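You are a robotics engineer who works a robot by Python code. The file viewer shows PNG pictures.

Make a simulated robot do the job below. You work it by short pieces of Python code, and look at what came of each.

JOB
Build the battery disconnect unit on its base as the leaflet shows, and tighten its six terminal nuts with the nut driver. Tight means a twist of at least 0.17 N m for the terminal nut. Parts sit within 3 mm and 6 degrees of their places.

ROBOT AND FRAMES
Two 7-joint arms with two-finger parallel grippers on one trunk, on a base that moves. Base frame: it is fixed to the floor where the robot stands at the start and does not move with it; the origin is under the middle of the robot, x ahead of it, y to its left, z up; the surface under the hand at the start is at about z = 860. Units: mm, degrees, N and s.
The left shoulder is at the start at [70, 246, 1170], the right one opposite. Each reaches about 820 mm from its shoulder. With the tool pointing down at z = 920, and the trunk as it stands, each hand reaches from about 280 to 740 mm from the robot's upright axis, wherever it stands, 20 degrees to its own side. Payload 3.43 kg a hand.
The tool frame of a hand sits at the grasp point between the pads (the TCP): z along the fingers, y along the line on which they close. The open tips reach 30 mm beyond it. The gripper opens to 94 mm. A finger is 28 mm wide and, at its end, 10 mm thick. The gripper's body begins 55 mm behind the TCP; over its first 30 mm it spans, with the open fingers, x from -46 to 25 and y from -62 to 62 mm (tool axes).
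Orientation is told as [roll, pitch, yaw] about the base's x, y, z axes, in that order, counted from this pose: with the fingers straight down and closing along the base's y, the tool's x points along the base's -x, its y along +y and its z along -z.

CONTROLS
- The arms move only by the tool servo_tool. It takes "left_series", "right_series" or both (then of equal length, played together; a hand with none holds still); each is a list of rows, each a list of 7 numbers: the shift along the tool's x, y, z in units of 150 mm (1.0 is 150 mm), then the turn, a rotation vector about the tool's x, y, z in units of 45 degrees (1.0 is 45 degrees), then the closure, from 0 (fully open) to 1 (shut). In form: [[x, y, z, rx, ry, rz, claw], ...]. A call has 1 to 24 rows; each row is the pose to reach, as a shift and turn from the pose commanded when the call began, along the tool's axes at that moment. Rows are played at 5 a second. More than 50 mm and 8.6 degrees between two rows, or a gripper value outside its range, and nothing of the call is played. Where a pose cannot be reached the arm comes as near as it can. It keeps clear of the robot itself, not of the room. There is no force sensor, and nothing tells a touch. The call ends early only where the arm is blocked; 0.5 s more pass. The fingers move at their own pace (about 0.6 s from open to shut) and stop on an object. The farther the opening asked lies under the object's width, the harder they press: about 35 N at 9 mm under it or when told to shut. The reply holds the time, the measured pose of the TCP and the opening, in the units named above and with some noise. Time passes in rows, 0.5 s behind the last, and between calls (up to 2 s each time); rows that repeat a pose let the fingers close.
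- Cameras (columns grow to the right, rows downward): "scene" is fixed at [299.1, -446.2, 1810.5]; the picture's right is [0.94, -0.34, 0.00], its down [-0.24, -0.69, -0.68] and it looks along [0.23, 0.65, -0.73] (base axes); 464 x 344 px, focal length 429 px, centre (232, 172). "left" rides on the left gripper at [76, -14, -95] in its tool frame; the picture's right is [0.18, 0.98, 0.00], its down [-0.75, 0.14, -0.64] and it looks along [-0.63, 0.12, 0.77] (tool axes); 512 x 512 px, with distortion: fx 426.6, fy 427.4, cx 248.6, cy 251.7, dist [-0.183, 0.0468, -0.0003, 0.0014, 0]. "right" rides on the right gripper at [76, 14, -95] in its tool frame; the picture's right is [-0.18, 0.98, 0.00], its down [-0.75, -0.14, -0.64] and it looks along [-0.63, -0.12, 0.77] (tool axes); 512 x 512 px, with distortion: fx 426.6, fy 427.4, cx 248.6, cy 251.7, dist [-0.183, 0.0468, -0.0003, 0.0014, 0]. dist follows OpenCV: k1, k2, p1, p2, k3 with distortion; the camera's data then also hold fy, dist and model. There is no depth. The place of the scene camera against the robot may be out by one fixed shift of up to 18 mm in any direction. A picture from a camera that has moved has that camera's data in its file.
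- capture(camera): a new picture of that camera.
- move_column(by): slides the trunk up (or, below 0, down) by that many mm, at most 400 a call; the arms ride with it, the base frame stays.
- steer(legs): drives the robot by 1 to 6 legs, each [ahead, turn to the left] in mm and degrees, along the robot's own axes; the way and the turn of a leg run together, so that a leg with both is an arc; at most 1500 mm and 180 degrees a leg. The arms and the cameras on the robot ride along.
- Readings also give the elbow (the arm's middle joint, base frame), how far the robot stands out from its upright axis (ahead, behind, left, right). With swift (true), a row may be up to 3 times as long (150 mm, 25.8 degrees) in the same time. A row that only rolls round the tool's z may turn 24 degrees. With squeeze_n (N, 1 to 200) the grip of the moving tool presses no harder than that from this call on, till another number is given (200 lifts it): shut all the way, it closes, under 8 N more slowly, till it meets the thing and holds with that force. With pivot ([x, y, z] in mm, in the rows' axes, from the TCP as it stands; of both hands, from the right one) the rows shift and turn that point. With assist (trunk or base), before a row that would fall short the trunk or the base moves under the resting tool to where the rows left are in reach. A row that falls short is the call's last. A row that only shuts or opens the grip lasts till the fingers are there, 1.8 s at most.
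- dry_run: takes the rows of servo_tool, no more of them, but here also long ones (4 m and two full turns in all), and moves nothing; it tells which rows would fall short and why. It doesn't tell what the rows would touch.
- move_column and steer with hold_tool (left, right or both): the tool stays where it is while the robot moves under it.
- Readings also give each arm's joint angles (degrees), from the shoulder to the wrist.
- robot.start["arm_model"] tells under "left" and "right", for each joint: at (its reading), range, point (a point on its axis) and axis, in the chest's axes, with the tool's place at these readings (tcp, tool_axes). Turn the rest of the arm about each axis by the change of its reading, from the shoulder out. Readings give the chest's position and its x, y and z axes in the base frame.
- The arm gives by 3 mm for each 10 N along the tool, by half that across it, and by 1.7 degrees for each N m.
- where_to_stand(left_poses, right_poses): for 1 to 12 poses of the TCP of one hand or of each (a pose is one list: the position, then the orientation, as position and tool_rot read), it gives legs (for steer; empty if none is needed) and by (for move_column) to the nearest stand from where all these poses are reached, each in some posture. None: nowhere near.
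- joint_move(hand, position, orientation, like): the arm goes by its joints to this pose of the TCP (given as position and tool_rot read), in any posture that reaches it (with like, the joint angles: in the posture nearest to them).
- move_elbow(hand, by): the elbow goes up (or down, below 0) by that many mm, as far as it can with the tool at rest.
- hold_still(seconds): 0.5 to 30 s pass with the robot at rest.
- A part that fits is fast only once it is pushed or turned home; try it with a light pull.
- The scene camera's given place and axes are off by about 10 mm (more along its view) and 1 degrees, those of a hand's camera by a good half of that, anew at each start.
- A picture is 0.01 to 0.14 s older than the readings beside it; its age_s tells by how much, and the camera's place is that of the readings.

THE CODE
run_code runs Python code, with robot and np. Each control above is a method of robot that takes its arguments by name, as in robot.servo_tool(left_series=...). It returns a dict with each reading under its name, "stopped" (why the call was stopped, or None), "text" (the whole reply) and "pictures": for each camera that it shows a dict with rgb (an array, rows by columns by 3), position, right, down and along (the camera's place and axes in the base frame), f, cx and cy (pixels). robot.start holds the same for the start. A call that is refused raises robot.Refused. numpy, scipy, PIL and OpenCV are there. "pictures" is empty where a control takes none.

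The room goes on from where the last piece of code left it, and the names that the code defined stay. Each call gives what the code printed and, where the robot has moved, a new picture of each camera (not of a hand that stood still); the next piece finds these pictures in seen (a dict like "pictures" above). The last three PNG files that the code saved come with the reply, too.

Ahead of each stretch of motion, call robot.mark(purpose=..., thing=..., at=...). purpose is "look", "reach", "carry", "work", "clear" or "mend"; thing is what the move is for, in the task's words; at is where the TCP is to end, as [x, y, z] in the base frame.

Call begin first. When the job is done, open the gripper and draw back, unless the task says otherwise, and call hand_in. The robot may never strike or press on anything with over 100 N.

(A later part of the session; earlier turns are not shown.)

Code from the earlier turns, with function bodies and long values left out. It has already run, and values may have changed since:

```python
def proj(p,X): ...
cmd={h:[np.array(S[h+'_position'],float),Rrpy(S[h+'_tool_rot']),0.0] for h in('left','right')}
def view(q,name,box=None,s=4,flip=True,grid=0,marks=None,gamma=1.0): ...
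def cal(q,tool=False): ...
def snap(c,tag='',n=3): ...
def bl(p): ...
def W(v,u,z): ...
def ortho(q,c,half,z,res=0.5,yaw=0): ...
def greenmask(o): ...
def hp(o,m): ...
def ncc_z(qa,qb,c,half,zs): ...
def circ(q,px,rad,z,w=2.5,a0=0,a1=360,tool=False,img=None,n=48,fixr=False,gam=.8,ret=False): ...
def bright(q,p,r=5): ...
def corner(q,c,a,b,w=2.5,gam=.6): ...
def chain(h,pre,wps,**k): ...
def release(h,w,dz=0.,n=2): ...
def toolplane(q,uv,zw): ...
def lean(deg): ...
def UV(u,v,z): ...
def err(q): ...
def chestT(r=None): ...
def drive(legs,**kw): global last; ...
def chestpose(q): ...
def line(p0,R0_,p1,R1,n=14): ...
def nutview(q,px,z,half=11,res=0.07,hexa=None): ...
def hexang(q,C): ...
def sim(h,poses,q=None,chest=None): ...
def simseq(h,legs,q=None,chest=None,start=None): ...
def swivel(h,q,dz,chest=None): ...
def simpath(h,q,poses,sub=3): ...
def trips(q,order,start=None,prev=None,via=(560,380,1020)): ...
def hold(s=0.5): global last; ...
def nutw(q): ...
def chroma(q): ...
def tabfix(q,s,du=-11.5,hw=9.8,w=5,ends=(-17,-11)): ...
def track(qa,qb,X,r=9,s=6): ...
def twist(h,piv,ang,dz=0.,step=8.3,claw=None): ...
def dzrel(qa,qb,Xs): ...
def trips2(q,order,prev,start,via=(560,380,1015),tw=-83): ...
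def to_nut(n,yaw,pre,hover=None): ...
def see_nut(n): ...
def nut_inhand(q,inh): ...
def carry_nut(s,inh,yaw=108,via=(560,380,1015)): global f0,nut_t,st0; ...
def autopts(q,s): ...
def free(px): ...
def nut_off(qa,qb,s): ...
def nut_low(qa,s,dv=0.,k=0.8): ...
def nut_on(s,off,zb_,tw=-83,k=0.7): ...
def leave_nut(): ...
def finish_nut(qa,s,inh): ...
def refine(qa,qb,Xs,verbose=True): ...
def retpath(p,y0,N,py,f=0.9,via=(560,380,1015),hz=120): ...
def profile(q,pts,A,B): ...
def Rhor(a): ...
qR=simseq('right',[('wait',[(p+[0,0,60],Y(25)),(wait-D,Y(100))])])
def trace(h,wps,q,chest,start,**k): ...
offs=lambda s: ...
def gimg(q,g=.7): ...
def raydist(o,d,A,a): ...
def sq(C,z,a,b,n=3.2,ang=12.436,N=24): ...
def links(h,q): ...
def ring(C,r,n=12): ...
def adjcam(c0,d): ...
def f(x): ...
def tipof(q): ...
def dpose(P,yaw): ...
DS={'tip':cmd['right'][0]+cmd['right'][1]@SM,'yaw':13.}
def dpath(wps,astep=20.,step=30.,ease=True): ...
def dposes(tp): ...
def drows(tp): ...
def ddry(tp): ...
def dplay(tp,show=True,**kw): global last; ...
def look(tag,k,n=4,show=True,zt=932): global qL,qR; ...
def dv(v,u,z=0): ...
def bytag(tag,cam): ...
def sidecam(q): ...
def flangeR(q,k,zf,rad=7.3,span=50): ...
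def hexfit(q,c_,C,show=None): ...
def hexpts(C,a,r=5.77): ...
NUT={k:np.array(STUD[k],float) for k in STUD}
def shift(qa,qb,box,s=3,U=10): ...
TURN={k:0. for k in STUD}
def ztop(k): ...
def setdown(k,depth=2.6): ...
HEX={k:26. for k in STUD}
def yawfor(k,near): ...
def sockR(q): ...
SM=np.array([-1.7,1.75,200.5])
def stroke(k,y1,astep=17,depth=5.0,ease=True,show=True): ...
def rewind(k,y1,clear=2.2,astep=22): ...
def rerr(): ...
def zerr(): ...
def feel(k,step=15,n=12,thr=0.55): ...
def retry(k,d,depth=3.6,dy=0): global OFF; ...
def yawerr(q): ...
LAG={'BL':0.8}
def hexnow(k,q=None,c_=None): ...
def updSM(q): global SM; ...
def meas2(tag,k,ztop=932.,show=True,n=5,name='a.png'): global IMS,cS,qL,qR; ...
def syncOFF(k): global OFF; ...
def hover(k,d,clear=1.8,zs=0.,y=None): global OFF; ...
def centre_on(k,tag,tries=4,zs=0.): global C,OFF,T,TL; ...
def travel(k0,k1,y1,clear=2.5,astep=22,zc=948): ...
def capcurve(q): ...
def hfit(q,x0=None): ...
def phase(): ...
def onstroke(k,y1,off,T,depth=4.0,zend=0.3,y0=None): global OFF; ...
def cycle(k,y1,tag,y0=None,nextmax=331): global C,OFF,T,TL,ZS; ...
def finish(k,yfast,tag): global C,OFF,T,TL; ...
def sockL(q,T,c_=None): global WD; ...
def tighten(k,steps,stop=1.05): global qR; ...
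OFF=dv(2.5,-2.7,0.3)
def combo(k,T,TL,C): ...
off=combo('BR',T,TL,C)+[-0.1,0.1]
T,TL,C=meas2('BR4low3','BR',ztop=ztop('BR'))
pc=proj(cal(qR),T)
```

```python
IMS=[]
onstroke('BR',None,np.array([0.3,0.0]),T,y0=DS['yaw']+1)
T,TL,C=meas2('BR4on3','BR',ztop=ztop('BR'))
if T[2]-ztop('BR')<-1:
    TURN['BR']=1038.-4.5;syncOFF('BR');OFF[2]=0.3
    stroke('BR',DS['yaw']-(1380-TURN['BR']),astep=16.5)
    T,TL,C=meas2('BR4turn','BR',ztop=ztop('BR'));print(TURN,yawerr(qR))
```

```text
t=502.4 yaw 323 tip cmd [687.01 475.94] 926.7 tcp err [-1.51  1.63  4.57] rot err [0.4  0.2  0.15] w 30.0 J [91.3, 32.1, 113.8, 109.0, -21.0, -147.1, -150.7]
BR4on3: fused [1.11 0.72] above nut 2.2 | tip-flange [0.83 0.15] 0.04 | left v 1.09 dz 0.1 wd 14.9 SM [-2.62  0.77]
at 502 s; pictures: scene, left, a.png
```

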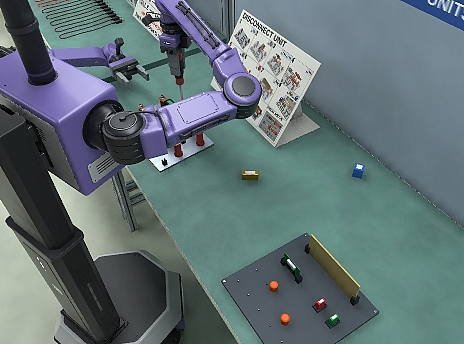

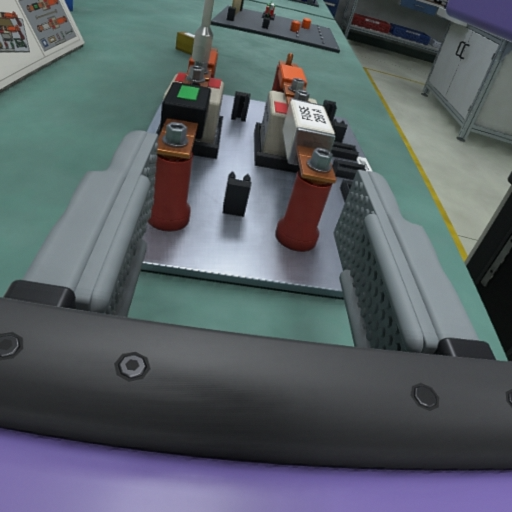

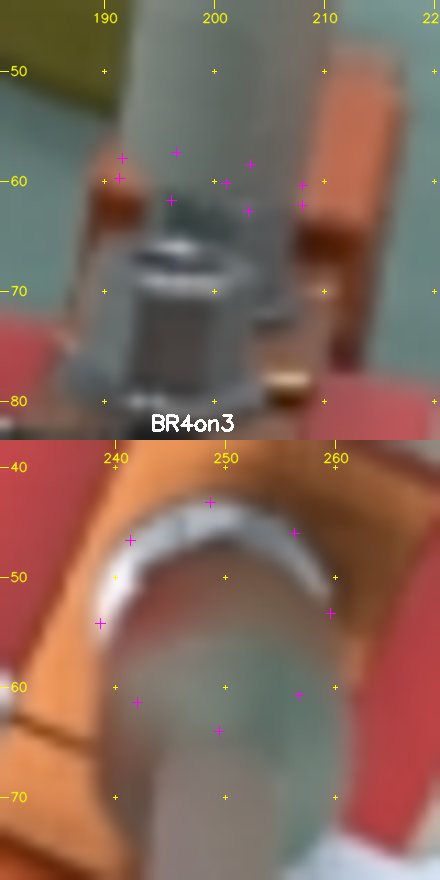

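```python
SM[2]=200.3;DS['tip']=cmd['right'][0]+cmd['right'][1]@SM
def circstroke(k,y1,shift_,zc=-1.0,rad=1.0,astep=15):
    global OFF
    syncOFF(k);OFF=OFF+shift_;OFF[2]=0;P=W(*NUT[k],0)+OFF;zt=ztop(k);y0=DS['yaw'];a=y0-y1
    n=min(23,int(np.ceil(a/astep))+1);w=np.ones(n);w[0]=w[-1]=.5;f=np.cumsum(w)/w.sum()
    tp=[(P+[0,0,zt+zc],y0)]
    for i,x in enumerate(f):
        r_=rad*min(1,(i+1)/3,(n-1-i)/3);an=i*np.pi/3
        tp.append((P+[r_*np.cos(an),r_*np.sin(an),zt+zc-a*x/360],y0-a*x))
    d=ddry(tp)
    if 'every row' not in d: print(d);return False
    dplay(tp,swift=True);TURN[k]+=a
TURN['BR']=1038.
circstroke('BR',40,dv(-0.6,-0.2))
T,TL,C=meas2('BR4turn','BR',ztop=ztop('BR'));print(TURN,yawerr(qR))
```

```text
t=507.2 yaw 40 tip cmd [686.4  475.82] 927.3 tcp err [-1.76  1.03 -1.13] rot err [0.32 0.4  0.1 ] w 30.0 J [151.3, 24.4, 49.3, 110.2, -14.3, -84.8, 74.8]
BR4turn: fused [-0.45  0.42] above nut -1.4 | tip-flange [-1.8  -0.22] 0.03 | left v -0.13 dz -3.6 wd 15.0 SM [-2.74  0.76]
{'BL': np.float64(1390.0), 'BM': 0.0, 'BR': 1321.1529464583014, 'FL': np.float64(1395.0), 'FM': np.float64(1399.6), 'FR': np.float64(1435.0)} [-0.25  0.1  -0.04]
at 507 s; pictures: scene, right, left, a.png
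```

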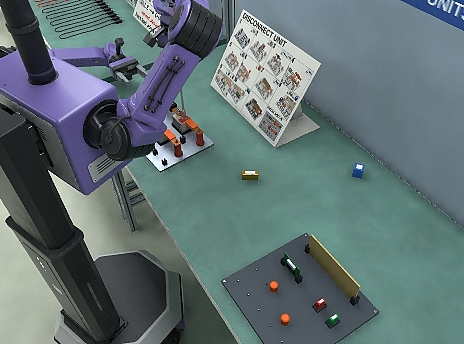

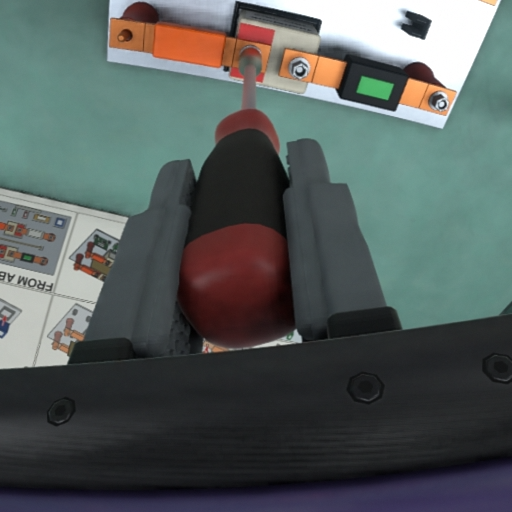

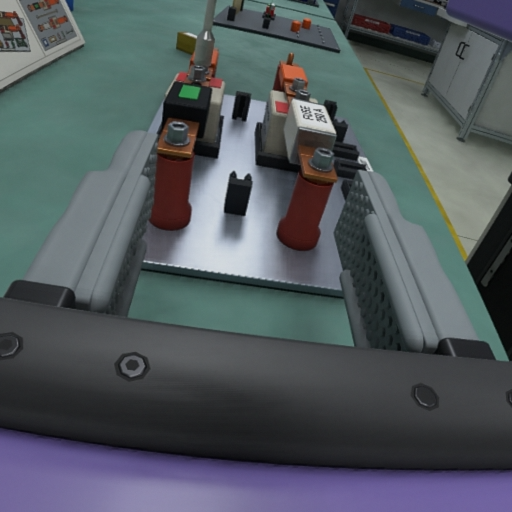

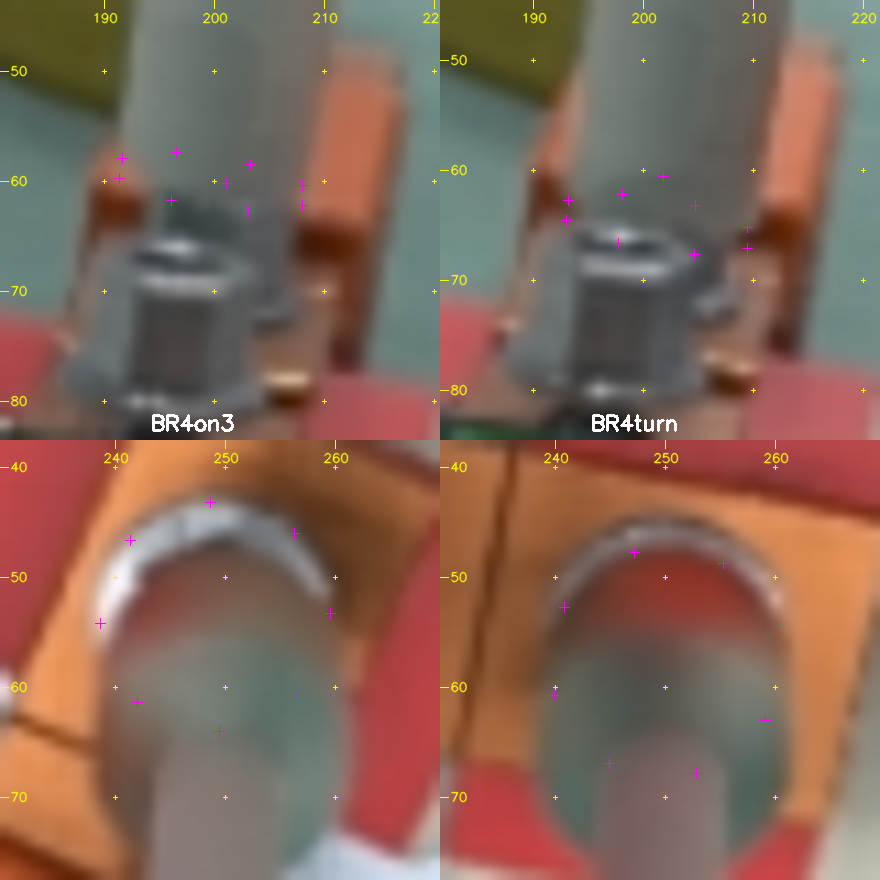

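```python
TURN['BR']-=4.5;syncOFF('BR');OFF[2]=0.6
print(ddry([(DS['tip']-[0,0,3],y) for y in(20,0,-20,-40,-48,-54)]))
stroke('BR',-12,astep=8.4);print(TURN['BR'],yawerr(snap('right','t',1)))
m=tighten('BR',[18,17],stop=1.0)
T,TL,C=meas2('BRend','BR',ztop=ztop('BR'))
```

```text
every row is in reach
t=509.3 yaw -12 tip cmd [686.51 475.85] 923.8 tcp err [-1.73  1.97  1.4 ] rot err [0.18 0.37 0.4 ] w 30.0 J [161.2, 13.4, 37.8, 109.7, -2.2, -76.4, 111.8]
1368.6529464583014 [0.18 0.4  0.38]
turn 1387 yaw -30 lag 0.44 [0.25 0.5  0.39] handle -14.6 w 30.0 z err 1.2
turn 1404 yaw -47 lag 1.09 [0.89 1.1  1.11] handle -14.8 w 30.0 z err 0.6
BRend: fused [0.56 0.22] above nut -4.0 | tip-flange [ 0.35 -0.14] 0.07 | left v -0.0 dz -4.9 wd 15.1 SM [-2.86  1.01]
at 512 s; pictures: scene, right, a.png
```

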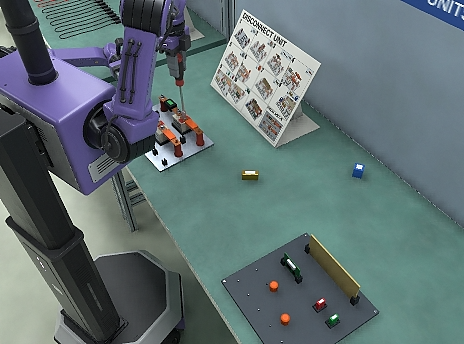

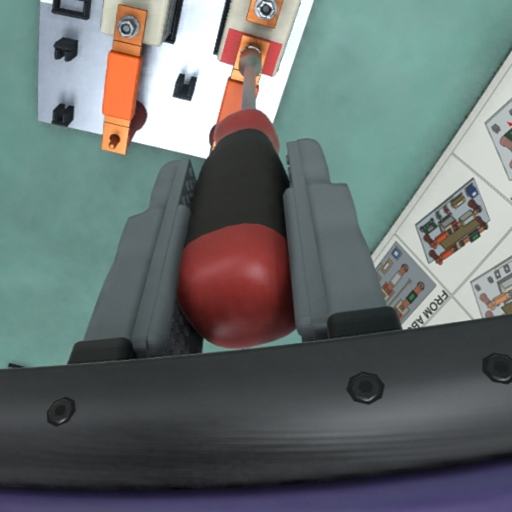

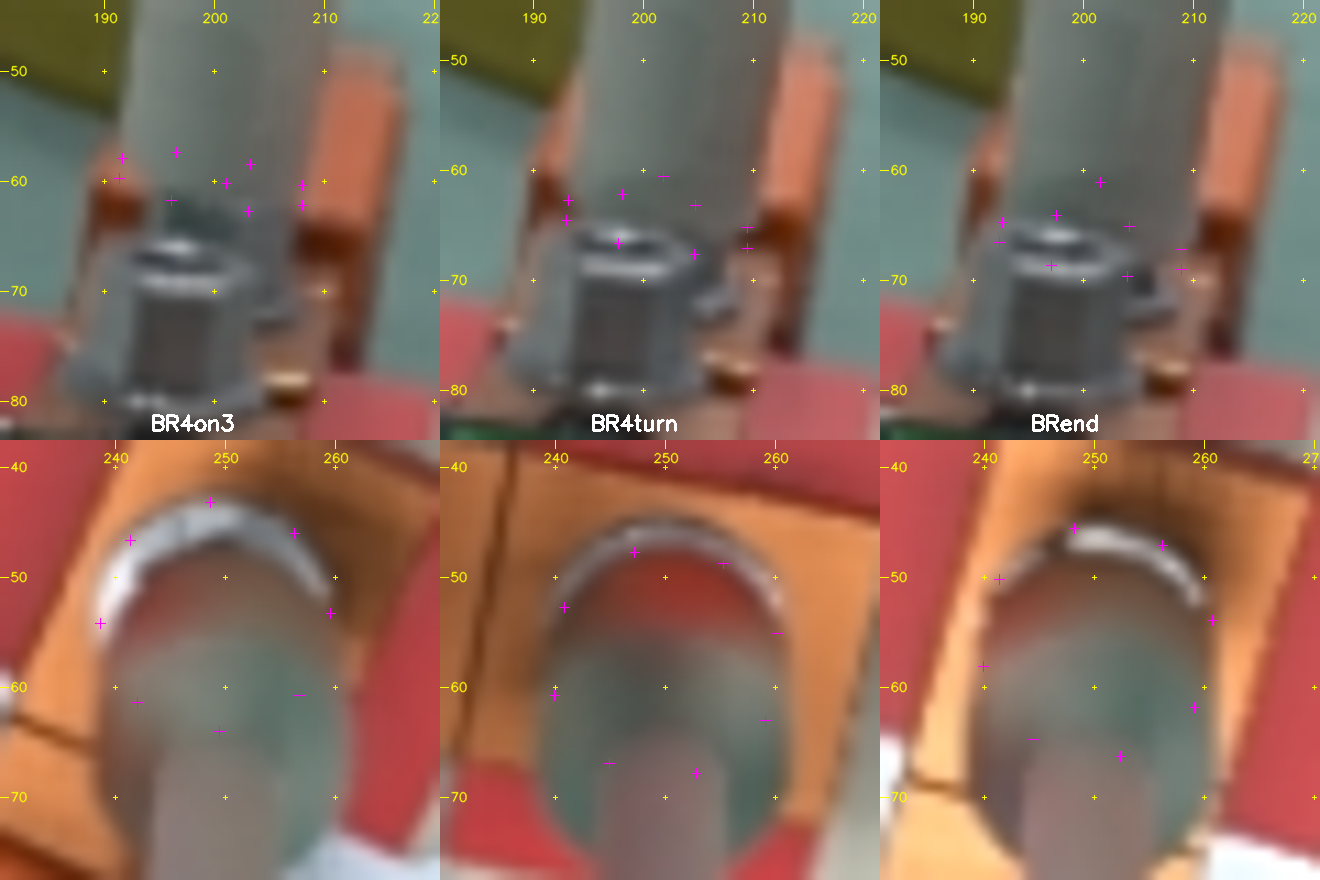

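```python
LAG['BR']=1.0
def onstroke(k,y1,off,T,depth=4.0,zend=0.3,y0=None):
    global OFF
    syncOFF(k);OFF=OFF-dv(.75*off[0],.9*off[1]+.1);zs=float(np.clip(DS['tip'][2]-T[2],-2,2));OFF[2]=0
    P=W(*NUT[k],0)+OFF;zt=ztop(k);y0=DS['yaw'] if y0 is None else y0;z0=T[2];y1=y0 if y1 is None else y1
    tp=[(P+[0,0,z+zs],y0) for z in(min(z0-.5,zt+1.9),zt+.3,zt-1.6)]
    a=y0-y1;n=min(21,int(np.ceil(a/16))+1);w=np.ones(n);w[0]=w[-1]=.5;f=np.cumsum(w)/w.sum()
    if a>0:
        for i,x in enumerate(f):
            r_=.9*max(0,min(1,i/2,(12-i)/3,(n-1-i)/2));an=i*np.pi/3;dp=1.8+(depth-1.8)*np.clip((i-9)/5,0,1)
            tp.append((P+[r_*np.cos(an),r_*np.sin(an),zt-dp-a*x/360+zs+(zend-zs)*min(1,2*x)],y0-a*x))
    d=ddry(tp)
    if 'every row' not in d: print(d);return False
    r=dplay(tp,swift=True);TURN[k]+=a;OFF[2]=zend if a>0 else zs
    return not r['stopped']
OFF=dv(2.2,-2.5,0.3)
tp=travel('BR','BM',282.,clear=3.0,zc=944)
robot.mark(purpose='carry',thing='nut driver to the back-middle terminal nut',at=[float(x) for x in dpose(*tp[-1])[0]])
print(len(tp),ddry(tp))
dplay(tp,swift=True);IMS=[]
T,TL,C=meas2('BMlow','BM',ztop=ztop('BM'));print(bl(C)-NUT['BM'],combo('BM',T,TL,C),phase())
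for k in('BR','FM','FR'):
    C0=W(*NUT[k],928.2);a_,C1=hexfit(qR,cal(qR),C0);print(k,a_,bl(C1)-NUT[k],proj(cal(qR),C0))
```

```text
22 every row is in reach
t=516.2 yaw 282 tip cmd [686.77 509.6 ] 935.3 tcp err [-1.59  2.23  0.9 ] rot err [0.57 0.22 0.  ] w 30.0 J [96.7, 26.5, 108.8, 102.6, -24.4, -140.5, -114.6]
BMlow: fused [0.59 1.81] above nut 4.2 | tip-flange [0.24 0.84] 0.03 | left v 0.02 dz 1.7 wd 15.3 SM [-2.8   0.83]
[0.35 0.97] [0.28 1.28] 15.889682680943267
BR 5.427616227496378 [0.13 0.73] [263.17 102.88]
FM 12.777192018727575 [0.21 0.75] [139.33  92.7 ]
FR 34.049144445460385 [-0.04  0.71] [157.31 133.7 ]
at 516 s; pictures: scene, right, a.png
```

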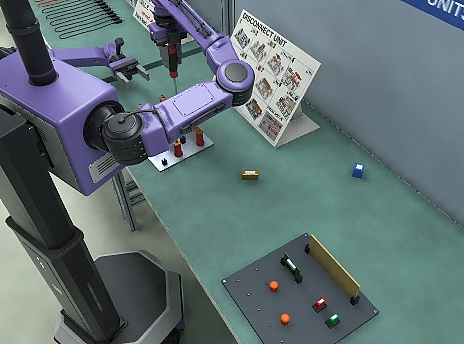

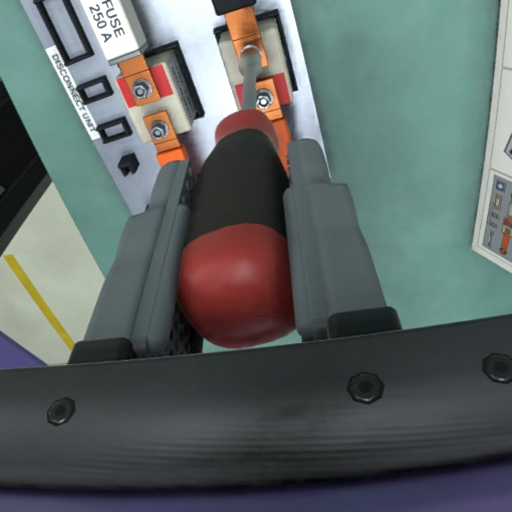

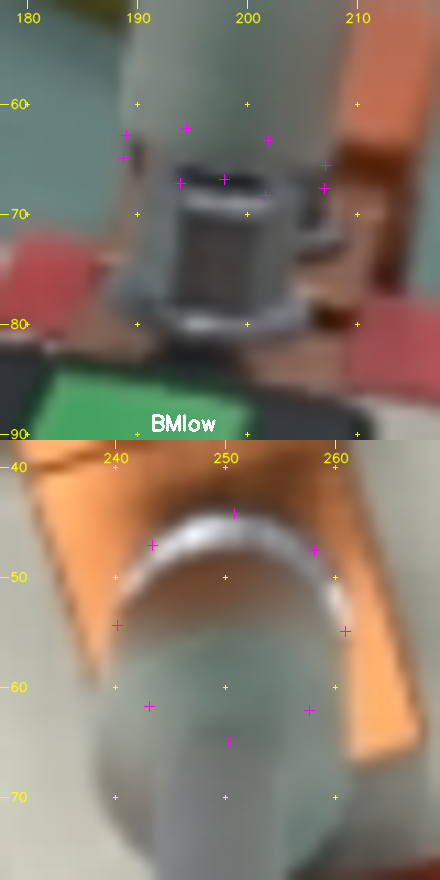

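```python
NUT['BM']=NUT['BM']+[0.1,0.3];HEX['FM']=12.5
def cycle(k,y1,tag,y0=None,nextmax=331):
    """set on, turn to y1, lift, wind back, hover and measure"""
    global T,TL,C,OFF,ZS
    off=combo(k,T,TL,C)
    if np.abs(off).max()>2.6: print('far off',off);return False
    ZS=float(np.clip(DS['tip'][2]-T[2],-0.7,1.2));ys=DS['yaw'] if y0 is None else y0;h0=HEX[k]
    if not onstroke(k,y1,off,T,y0=y0): return False
    T,TL,C=meas2(tag+'turn',k,ztop=ztop(k));eng=T[2]-ztop(k)<-1.2
    if rerr()>0.55: print('twist',rerr());return False
    HEX[k]=(y1-(phase()-4.5))%60 if eng else (h0-(ys-y1)+3)%60
    TURN[k]-=4.5 if eng else 3
    y=HEX[k]+phase();y+=60*np.floor((nextmax-y)/60);print('  engaged',eng,'hex',round(HEX[k],1),'phase',round(phase(),1),'next yaw',round(y,1),'turn',TURN[k])
    syncOFF(k);OFF[2]=ZS
    dplay(rewind(k,float(y),clear=2.3),swift=True)
    T,TL,C=meas2(tag+'low',k,ztop=ztop(k));return True
robot.mark(purpose='work',thing='back-middle terminal nut',at=[float(x) for x in dpose(W(*NUT['BM'],924),0)[0]])
IMS=[]
ok=cycle('BM',-42,'BM1',y0=282.3)
if ok: ok=cycle('BM',-42,'BM2')
```

```text
t=522.3 yaw -42 tip cmd [686.44 508.56] 927.4 tcp err [-1.45  1.25  0.1 ] rot err [0.7  0.18 0.2 ] w 30.0 J [162.7, 3.4, 35.6, 104.5, 7.2, -74.6, 136.4]
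BM1turn: fused [0.   0.84] above nut -3.7 | tip-flange [-1.2  0.3] 0.29 | left v -0.11 dz -4.4 wd 14.9 SM [-2.78  0.8 ]
  engaged True hex 7.6 phase 14.9 next yaw 322.5 turn 319.8
t=527.3 yaw 322 tip cmd [686.4  508.57] 932.7 tcp err [-1.66  0.46  2.29] rot err [0.02 0.36 0.  ] w 30.0 J [91.7, 25.6, 113.5, 103.7, -21.6, -148.3, -148.0]
BM1low: fused [-1.12 -2.5 ] above nut 3.0 | tip-flange [-0.96 -2.28] 0.1 | left v -1.27 dz 0.6 wd 14.9 SM [-2.83  0.53]
t=532.6 yaw -42 tip cmd [687.   510.41] 926.4 tcp err [-3.39  0.08  5.7 ] rot err [0.27 0.3  0.  ] w 30.0 J [164.9, -0.2, 33.0, 103.5, 12.5, -75.0, 132.8]
BM2turn: fused [-0.55  0.16] above nut 1.4 | tip-flange [-0.57  0.1 ] 0.11 | left v -1.18 dz 0.3 wd 15.1 SM [-3.06  0.64]
  engaged False hex 6.1 phase 15.0 next yaw 321.1 turn 681.3
t=537.5 yaw 321 tip cmd [687.21 510.27] 931.7 tcp err [-1.51  0.63  0.69] rot err [0.39 0.33 0.12] w 30.0 J [91.4, 25.4, 113.2, 103.7, -23.1, -147.2, -147.6]
BM2low: fused [0.05 0.08] above nut 2.3 | tip-flange [-0.18  0.28] 0.11 | left v -0.59 dz 0.1 wd 14.9 SM [-3.08  0.5 ]
at 538 s; pictures: scene, right, a.png
```

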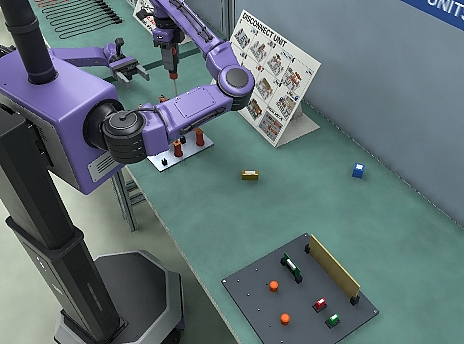

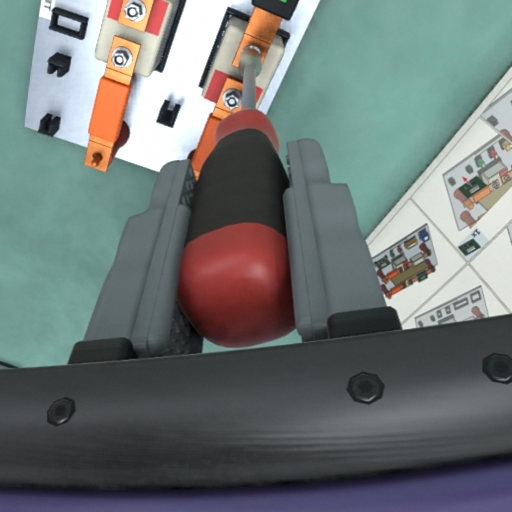

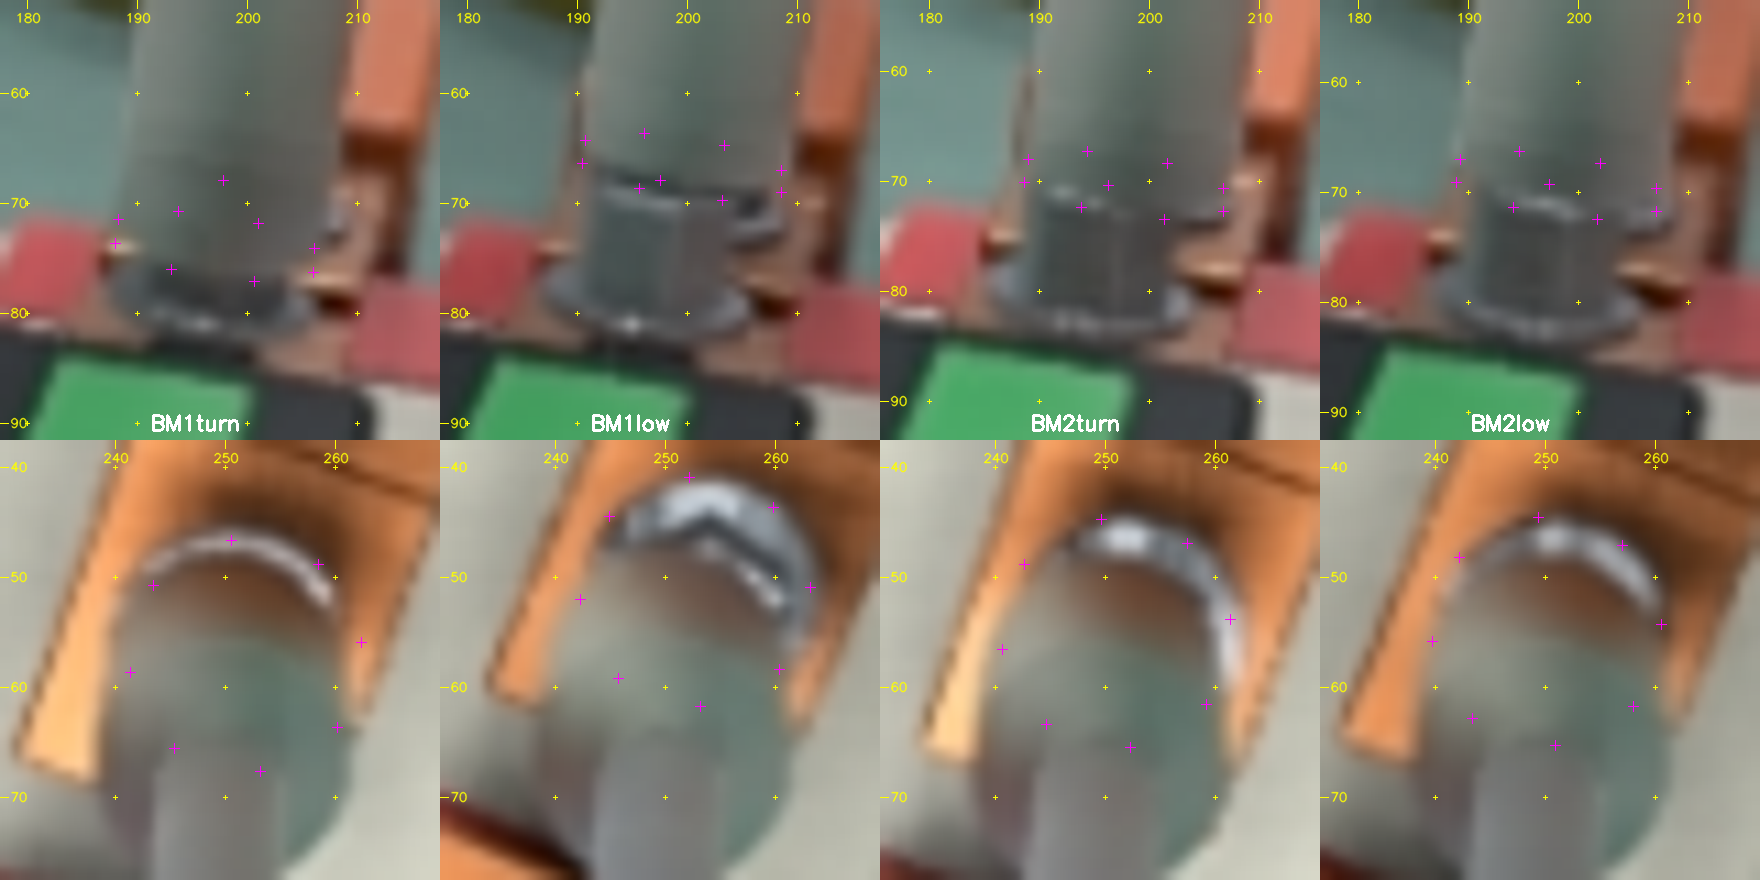

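```python
IMS=[];print(combo('BM',T,TL,C))
ok=cycle('BM',-42,'BM3',y0=DS['yaw']+1.5);print(combo('BM',T,TL,C))
```

```text
[-0.27  0.19]
t=542.9 yaw -42 tip cmd [687.3 509.9] 925.4 tcp err [-2.87  0.28  4.71] rot err [0.55 0.31 0.1 ] w 30.0 J [163.2, 2.4, 34.8, 103.9, 8.8, -74.9, 135.6]
BM3turn: fused [-0.75  0.57] above nut 1.0 | tip-flange [-0.72  0.36] 0.04 | left v -0.5 dz 0.5 wd 15.0 SM [-3.07  0.6 ]
  engaged False hex 4.5 phase 15.4 next yaw 319.9 turn 1042.8747010662487
t=547.9 yaw 320 tip cmd [687.38 509.96] 930.7 tcp err [-2.32  1.07  0.45] rot err [0.24 0.45 0.16] w 30.0 J [92.6, 25.9, 112.1, 103.6, -23.5, -145.4, -148.2]
BM3low: fused [ 0.02 -0.83] above nut 2.4 | tip-flange [ 0.33 -0.8 ] 0.1 | left v -0.12 dz -0.2 wd 14.9 SM [-3.19  0.48]
[ 0.14 -0.82]
at 548 s; pictures: scene, a.png
```

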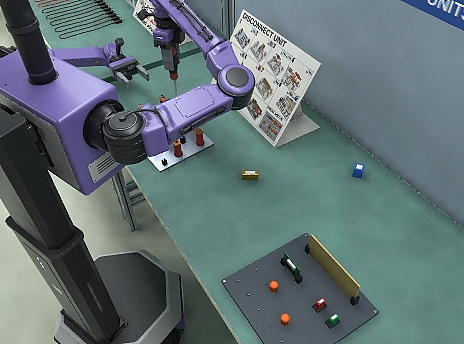

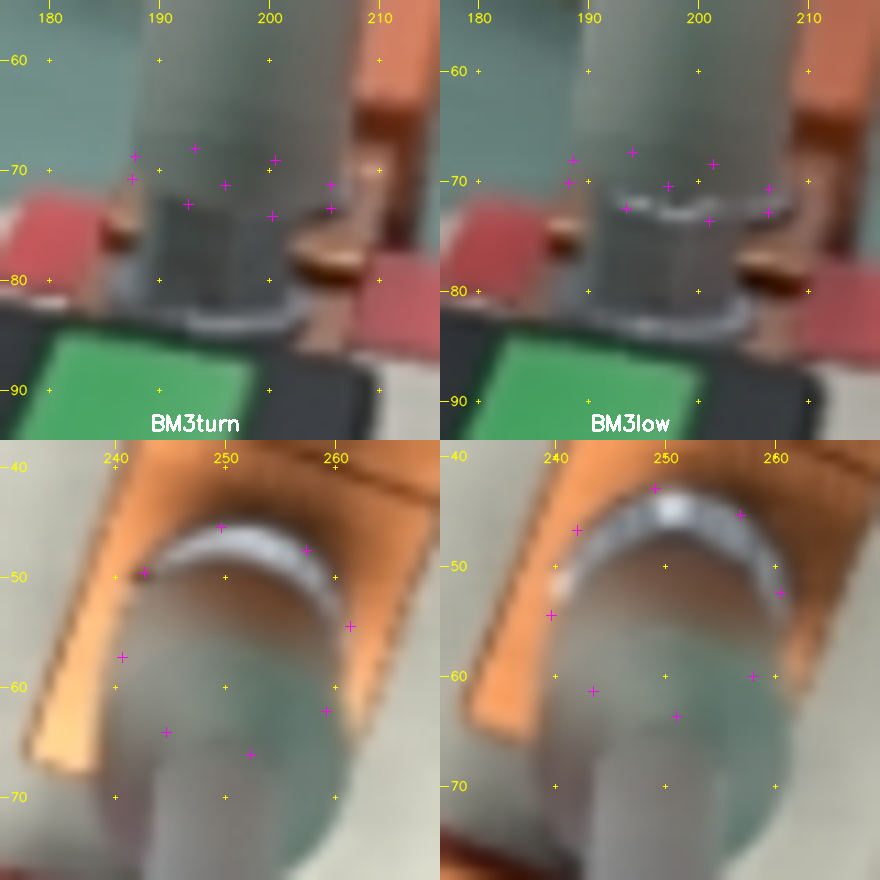

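```python
def lightstroke(k,y1,off,T,y0=None,dp=1.0,rad=1.0):
    global OFF
    syncOFF(k);OFF=OFF-dv(.75*off[0],.9*off[1]+.1);zs=float(np.clip(DS['tip'][2]-T[2],-1,1));OFF[2]=0
    P=W(*NUT[k],0)+OFF;zt=ztop(k);y0=DS['yaw'] if y0 is None else y0;z0=T[2]
    tp=[(P+[0,0,z+zs],y0) for z in(min(z0-.5,zt+1.9),zt+.4,zt-dp)]
    a=y0-y1;n=min(21,int(np.ceil(a/14))+1);w=np.ones(n);w[0]=w[-1]=.5;f=np.cumsum(w)/w.sum()
    for i,x in enumerate(f):
        r_=rad*max(0,min(1,i/3,(n-1-i)/3));an=i*np.pi/3
        tp.append((P+[r_*np.cos(an),r_*np.sin(an),zt-dp-a*x/360+zs*(1-min(1,2*x))],y0-a*x))
    d=ddry(tp)
    if 'every row' not in d: print(d);return False
    dplay(tp,swift=True);TURN[k]+=a
IMS=[];TURN['BM']=1041.
lightstroke('BM',30,combo('BM',T,TL,C),T,y0=321.3)
T,TL,C=meas2('BM4turn','BM',ztop=ztop('BM'));print(TURN,yawerr(qR))
```

```text
t=553.2 yaw 30 tip cmd [687.25 510.43] 927.3 tcp err [-1.86  0.79 -0.1 ] rot err [0.42 0.47 0.1 ] w 30.0 J [153.7, 14.0, 45.8, 104.5, -6.7, -80.8, 79.0]
BM4turn: fused [-0.08 -0.06] above nut -0.5 | tip-flange [0.15 0.17] 0.05 | left v -0.15 dz -1.2 wd 14.9 SM [-2.94  0.62]
{'BL': np.float64(1390.0), 'BM': 1332.3, 'BR': np.float64(1403.6529464583014), 'FL': np.float64(1395.0), 'FM': np.float64(1399.6), 'FR': np.float64(1435.0)} [-0.16  0.1  -0.05]
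at 553 s; pictures: scene, right, a.png
```

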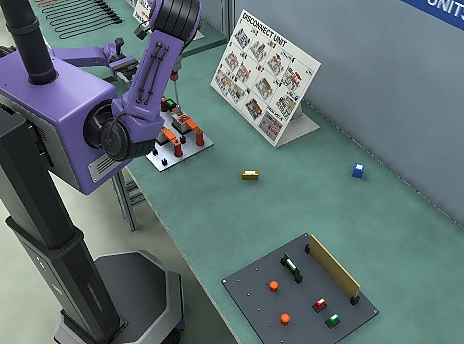

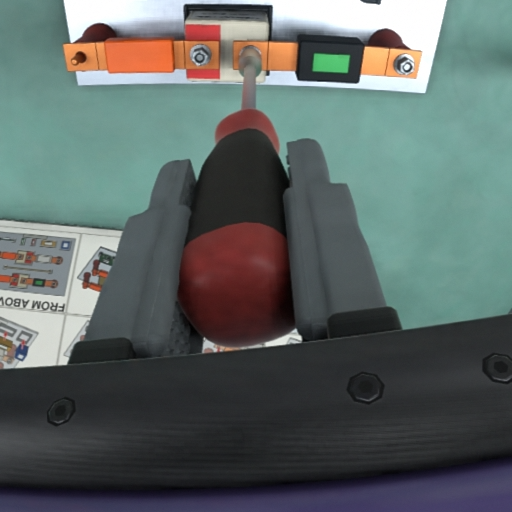

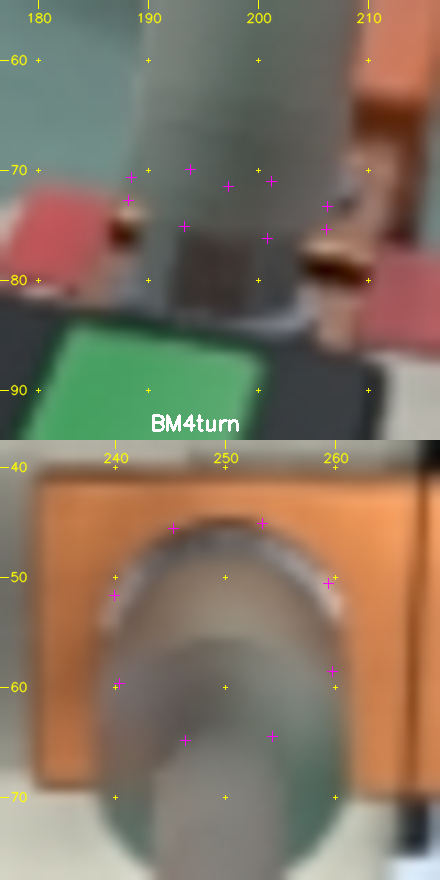

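```python
TURN['BM']-=4.5;syncOFF('BM');OFF[2]=0.0
stroke('BM',-10,astep=8.4);print(TURN['BM'],yawerr(snap('right','t',1)))
if zerr()<2.5:
    m=tighten('BM',[19,19],stop=1.0)
T,TL,C=meas2('BMend','BM',ztop=ztop('BM'))
```

```text
t=554.9 yaw -10 tip cmd [686.97 510.51] 923.2 tcp err [-2.09  0.59  2.9 ] rot err [0.33 0.15 0.4 ] w 30.0 J [160.8, 5.5, 37.6, 104.4, 4.0, -75.5, 107.4]
1367.8 [0.27 0.4  0.35]
BMend: fused [ 0.33 -0.23] above nut -2.2 | tip-flange [0.48 0.41] 0.07 | left v -0.19 dz -3.3 wd 14.8 SM [-3.18  0.55]
at 555 s; pictures: scene, right, a.png
```

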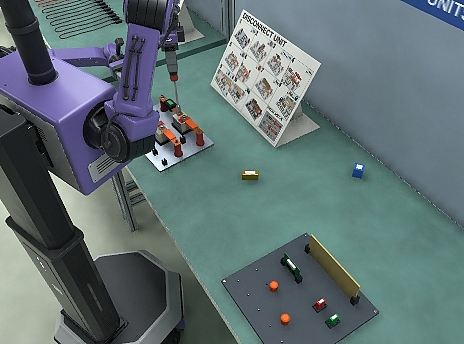

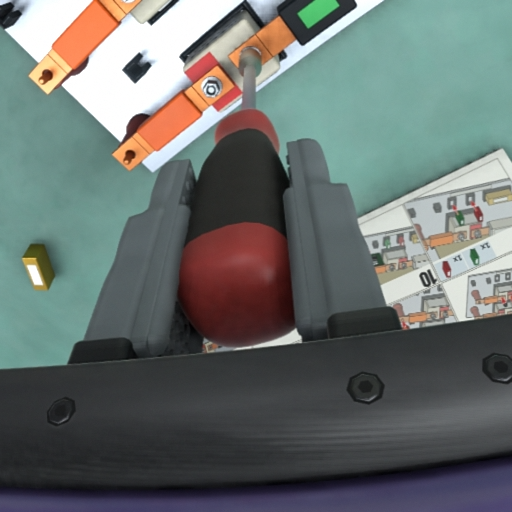

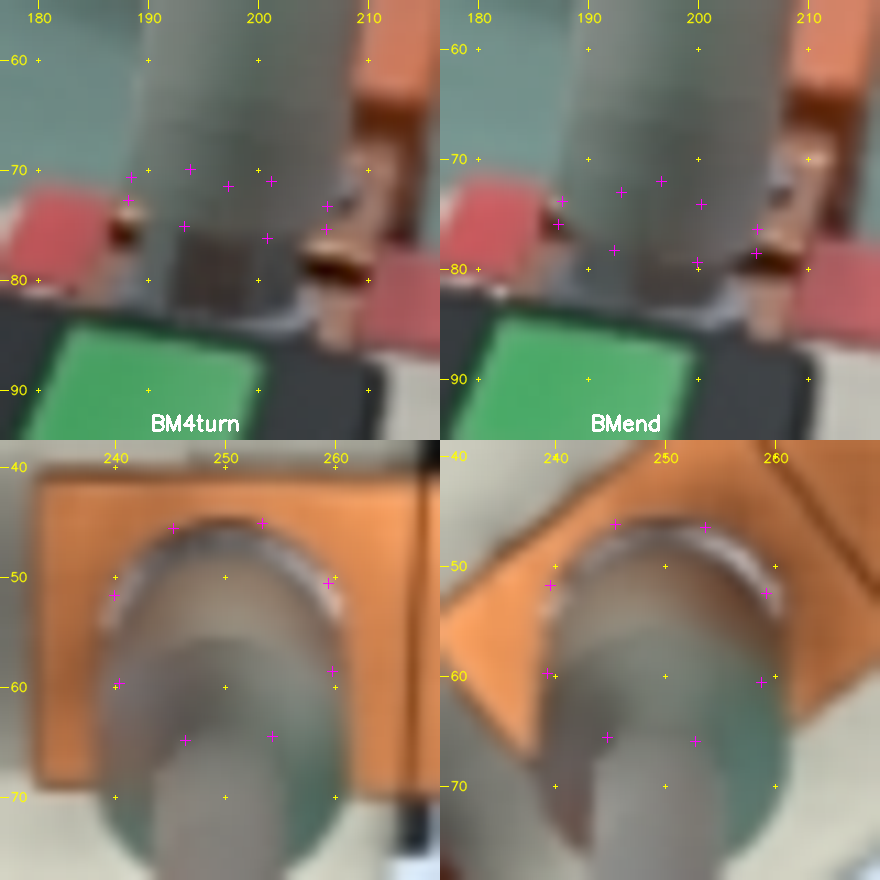

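```python
print(ddry([(DS['tip'],y) for y in(-20,-40,-48,-54)]))
m=tighten('BM',[20,18],stop=1.0)
T,TL,C=meas2('BMend2','BM',ztop=ztop('BM'))
```

```text
every row is in reach
turn 1388 yaw -30 lag 0.83 [0.65 0.8  0.88] handle -14.9 w 30.0 z err 1.8
turn 1406 yaw -48 lag 0.77 [0.61 0.7  0.83] handle -15.0 w 30.0 z err 2.3
BMend2: fused [ 0.89 -0.21] above nut -2.5 | tip-flange [-0.02  0.49] 0.02 | left v -0.17 dz -3.3 wd 14.8 SM [-2.88  0.94]
at 557 s; pictures: scene, right, a.png
```

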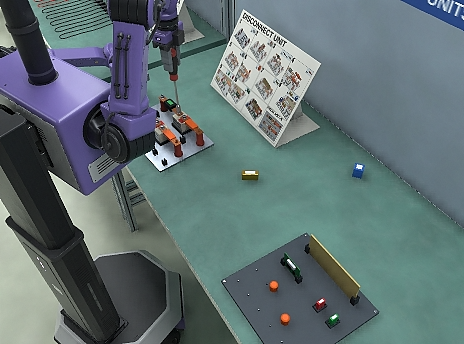

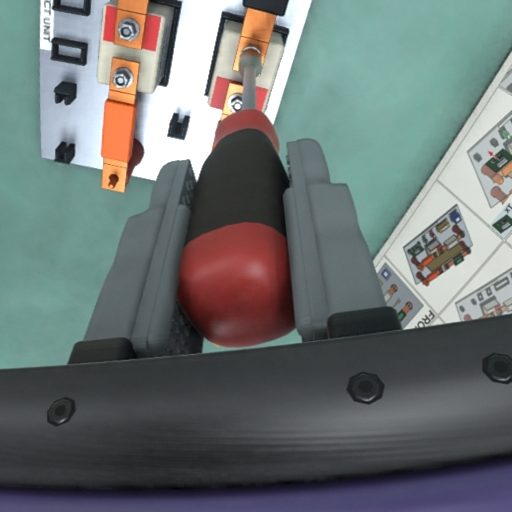

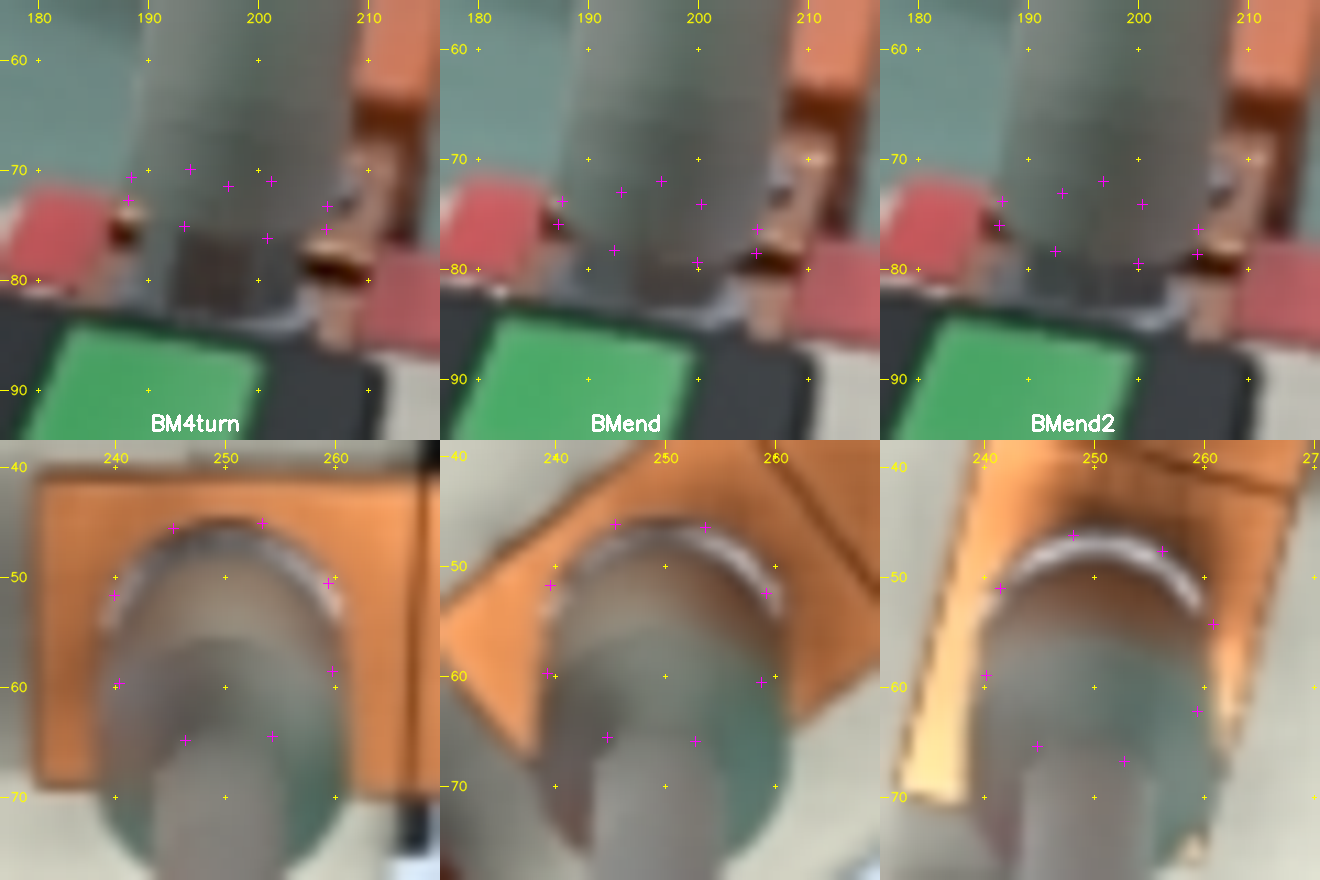

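```python
LAG['BM']=0.8
TURN['FM']=1393.;TURN['FL']=1383.;TURN['BL']=1382.5;HEX['FM']=12.8;HEX['FL']=23.5;HEX['BL']=23.5
OFF=dv(2.2,-2.8,0.3)
tp=travel('BM','FM',28.,clear=2.6,zc=944,astep=16)
robot.mark(purpose='carry',thing='nut driver to the front-middle terminal nut',at=[float(x) for x in dpose(*tp[-1])[0]])
print(len(tp),ddry(tp))
dplay(tp,swift=True);IMS=[]
T,TL,C=meas2('FM5low','FM',ztop=ztop('FM'));print(bl(C)-NUT['FM'],combo('FM',T,TL,C),phase())
for k in('BM','BR','FL','BL','FR'):
    C0=W(*NUT[k],928.2);pc=proj(cal(qR),C0)
    if 12<pc[0]<500 and 12<pc[1]<170: a_,C1=hexfit(qR,cal(qR),C0);print(k,a_,bl(C1)-NUT[k],pc)
```

```text
12 every row is in reach
t=560.5 yaw 28 tip cmd [602.82 509.55] 931.0 tcp err [-1.55  0.59  0.67] rot err [0.31 0.28 0.2 ] w 30.0 J [151.8, 21.4, 60.5, 116.7, -12.8, -83.7, 99.9]
FM5low: fused [ 1.25 -1.53] above nut 3.8 | tip-flange [ 0.64 -1.03] 0.14 | left v 0.36 dz 1.0 wd 14.9 SM [-3.12  0.65]
[ 0.61 -0.5 ] [ 0.68 -1.25] 16.35823547939151
BM 7.326461361927453 [1.44 0.34] [252.73 164.61]
BR 54.958235587156466 [ 2.34 -3.13] [208.96 164.58]
FL 17.78950620930373 [0.85 0.21] [408.52  58.14]
BL 25.946873548277964 [0.65 0.29] [388.15 164.95]
FR 33.239658018728704 [ 0.58 -0.21] [202.26  55.92]
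at 561 s; pictures: scene, right, a.png
```

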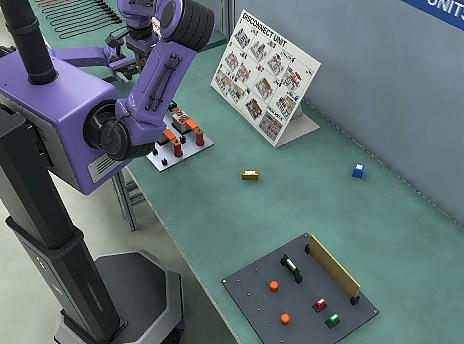

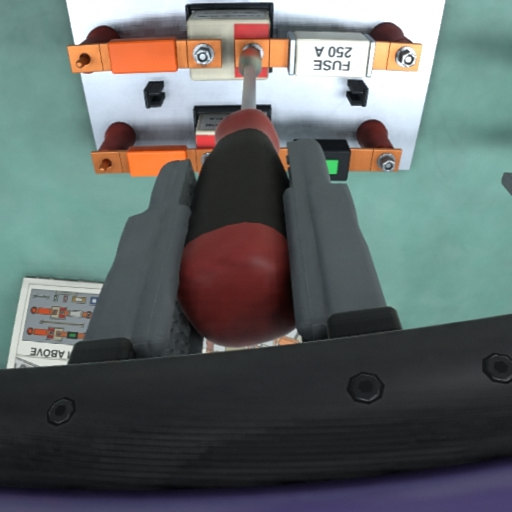

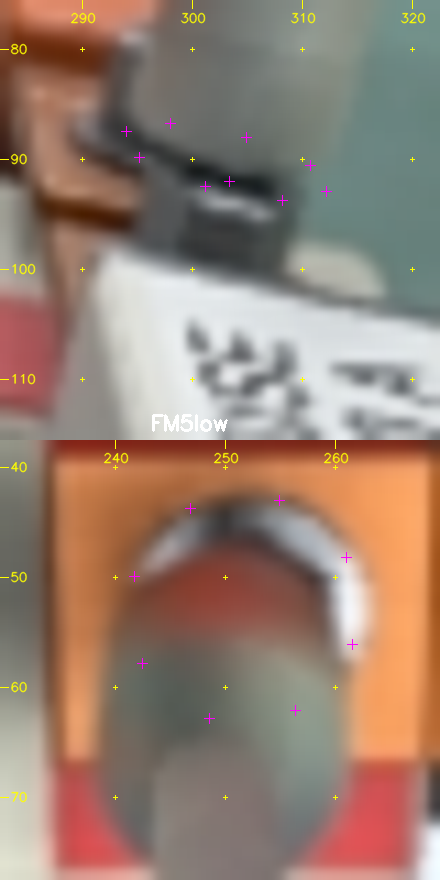

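```python
def seat(k,off,y0,tag):
    """set the socket on a seated nut; wiggle under light pressure only if it stays on top"""
    global T,TL,C,OFF
    zfree=T[2]-DS['tip'][2];onstroke(k,None,off,T,y0=y0)
    for i in range(3):
        T,TL,C=meas2(f'{tag}on{i}',k,ztop=ztop(k))
        if T[2]-DS['tip'][2]-zfree<1.3 and T[2]-ztop(k)<-0.6: return True
        if i==2: break
        o_=np.clip(combo(k,T,TL,C),-1,1);syncOFF(k);OFF=OFF-.6*dv(*o_);P=W(*NUT[k],ztop(k)-zfree)+OFF*[1,1,0];y=DS['yaw']
        tp=[(P+[0,0,.8],y)]+[(P+[r_*np.cos(j*1.05),r_*np.sin(j*1.05),-.9],y+2.5*np.sin(j*.7)) for j,r_ in enumerate([.3,.6,.9,1.1,1.1,1.1,1.1,.8,.4])]+[(P+[0,0,-1.8],y)]
        dplay(tp)
    return False
def topup(k,total):
    global OFF,T,TL,C
    syncOFF(k);P=W(*NUT[k],ztop(k)-4.5)+OFF*[1,1,0];y=DS['yaw'];a=total-TURN[k]+4.5;n=int(np.ceil(a/7))
    dplay([(P,y)]+[(P,y-a*(i+1)/n) for i in range(n)]);TURN[k]=total
    T,TL,C=meas2(k+'top',k,ztop=ztop(k));ye=yawerr(qR);print(k,'lag',(ye+[.17,0,0]).mean().round(2),'handle',hfit(qR)[0][2].round(1))
robot.mark(purpose='work',thing='front-middle terminal nut',at=[float(x) for x in dpose(W(*NUT['FM'],924),0)[0]])
IMS=[]
if seat('FM',np.array([0.45,-1.35]),28.3,'FM5'): topup('FM',1412.)
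```

```text
t=561.6 yaw 28 tip cmd [602.77 510.43] 925.7 tcp err [-2.6   0.25  4.73] rot err [ 0.27 -0.08 -0.1 ] w 30.0 J [151.6, 20.8, 60.4, 116.5, -13.0, -83.3, 99.8]
FM5on0: fused [ 0.06 -0.3 ] above nut 2.1 | tip-flange [ 0.72 -0.66] 0.04 | left v 0.41 dz -0.1 wd 15.0 SM [-3.01  0.68]
t=564.1 yaw 28 tip cmd [602.32 510.73] 925.5 tcp err [-1.79  1.67  0.83] rot err [ 0.35  0.19 -0.2 ] w 30.0 J [151.8, 20.6, 59.9, 116.9, -13.2, -82.2, 99.3]
FM5on1: fused [-0.22  0.92] above nut -2.5 | tip-flange [0.51 0.48] 0.1 | left v 0.1 dz -4.5 wd 15.3 SM [-3.08  0.6 ]
t=565.6 yaw 5 tip cmd [602.4  510.67] 923.6 tcp err [-1.39  0.24  0.97] rot err [0.18 0.22 1.2 ] w 30.0 J [156.3, 17.4, 55.8, 116.7, -9.3, -78.8, 116.1]
FMtop: fused [-0.71  0.39] above nut -4.0 | tip-flange [-1.37  0.91] 0.07 | left v -0.17 dz -4.7 wd 15.2 SM [-2.83  0.7 ]
FM lag 1.2 handle -14.1
at 566 s; pictures: scene, right, a.png
```

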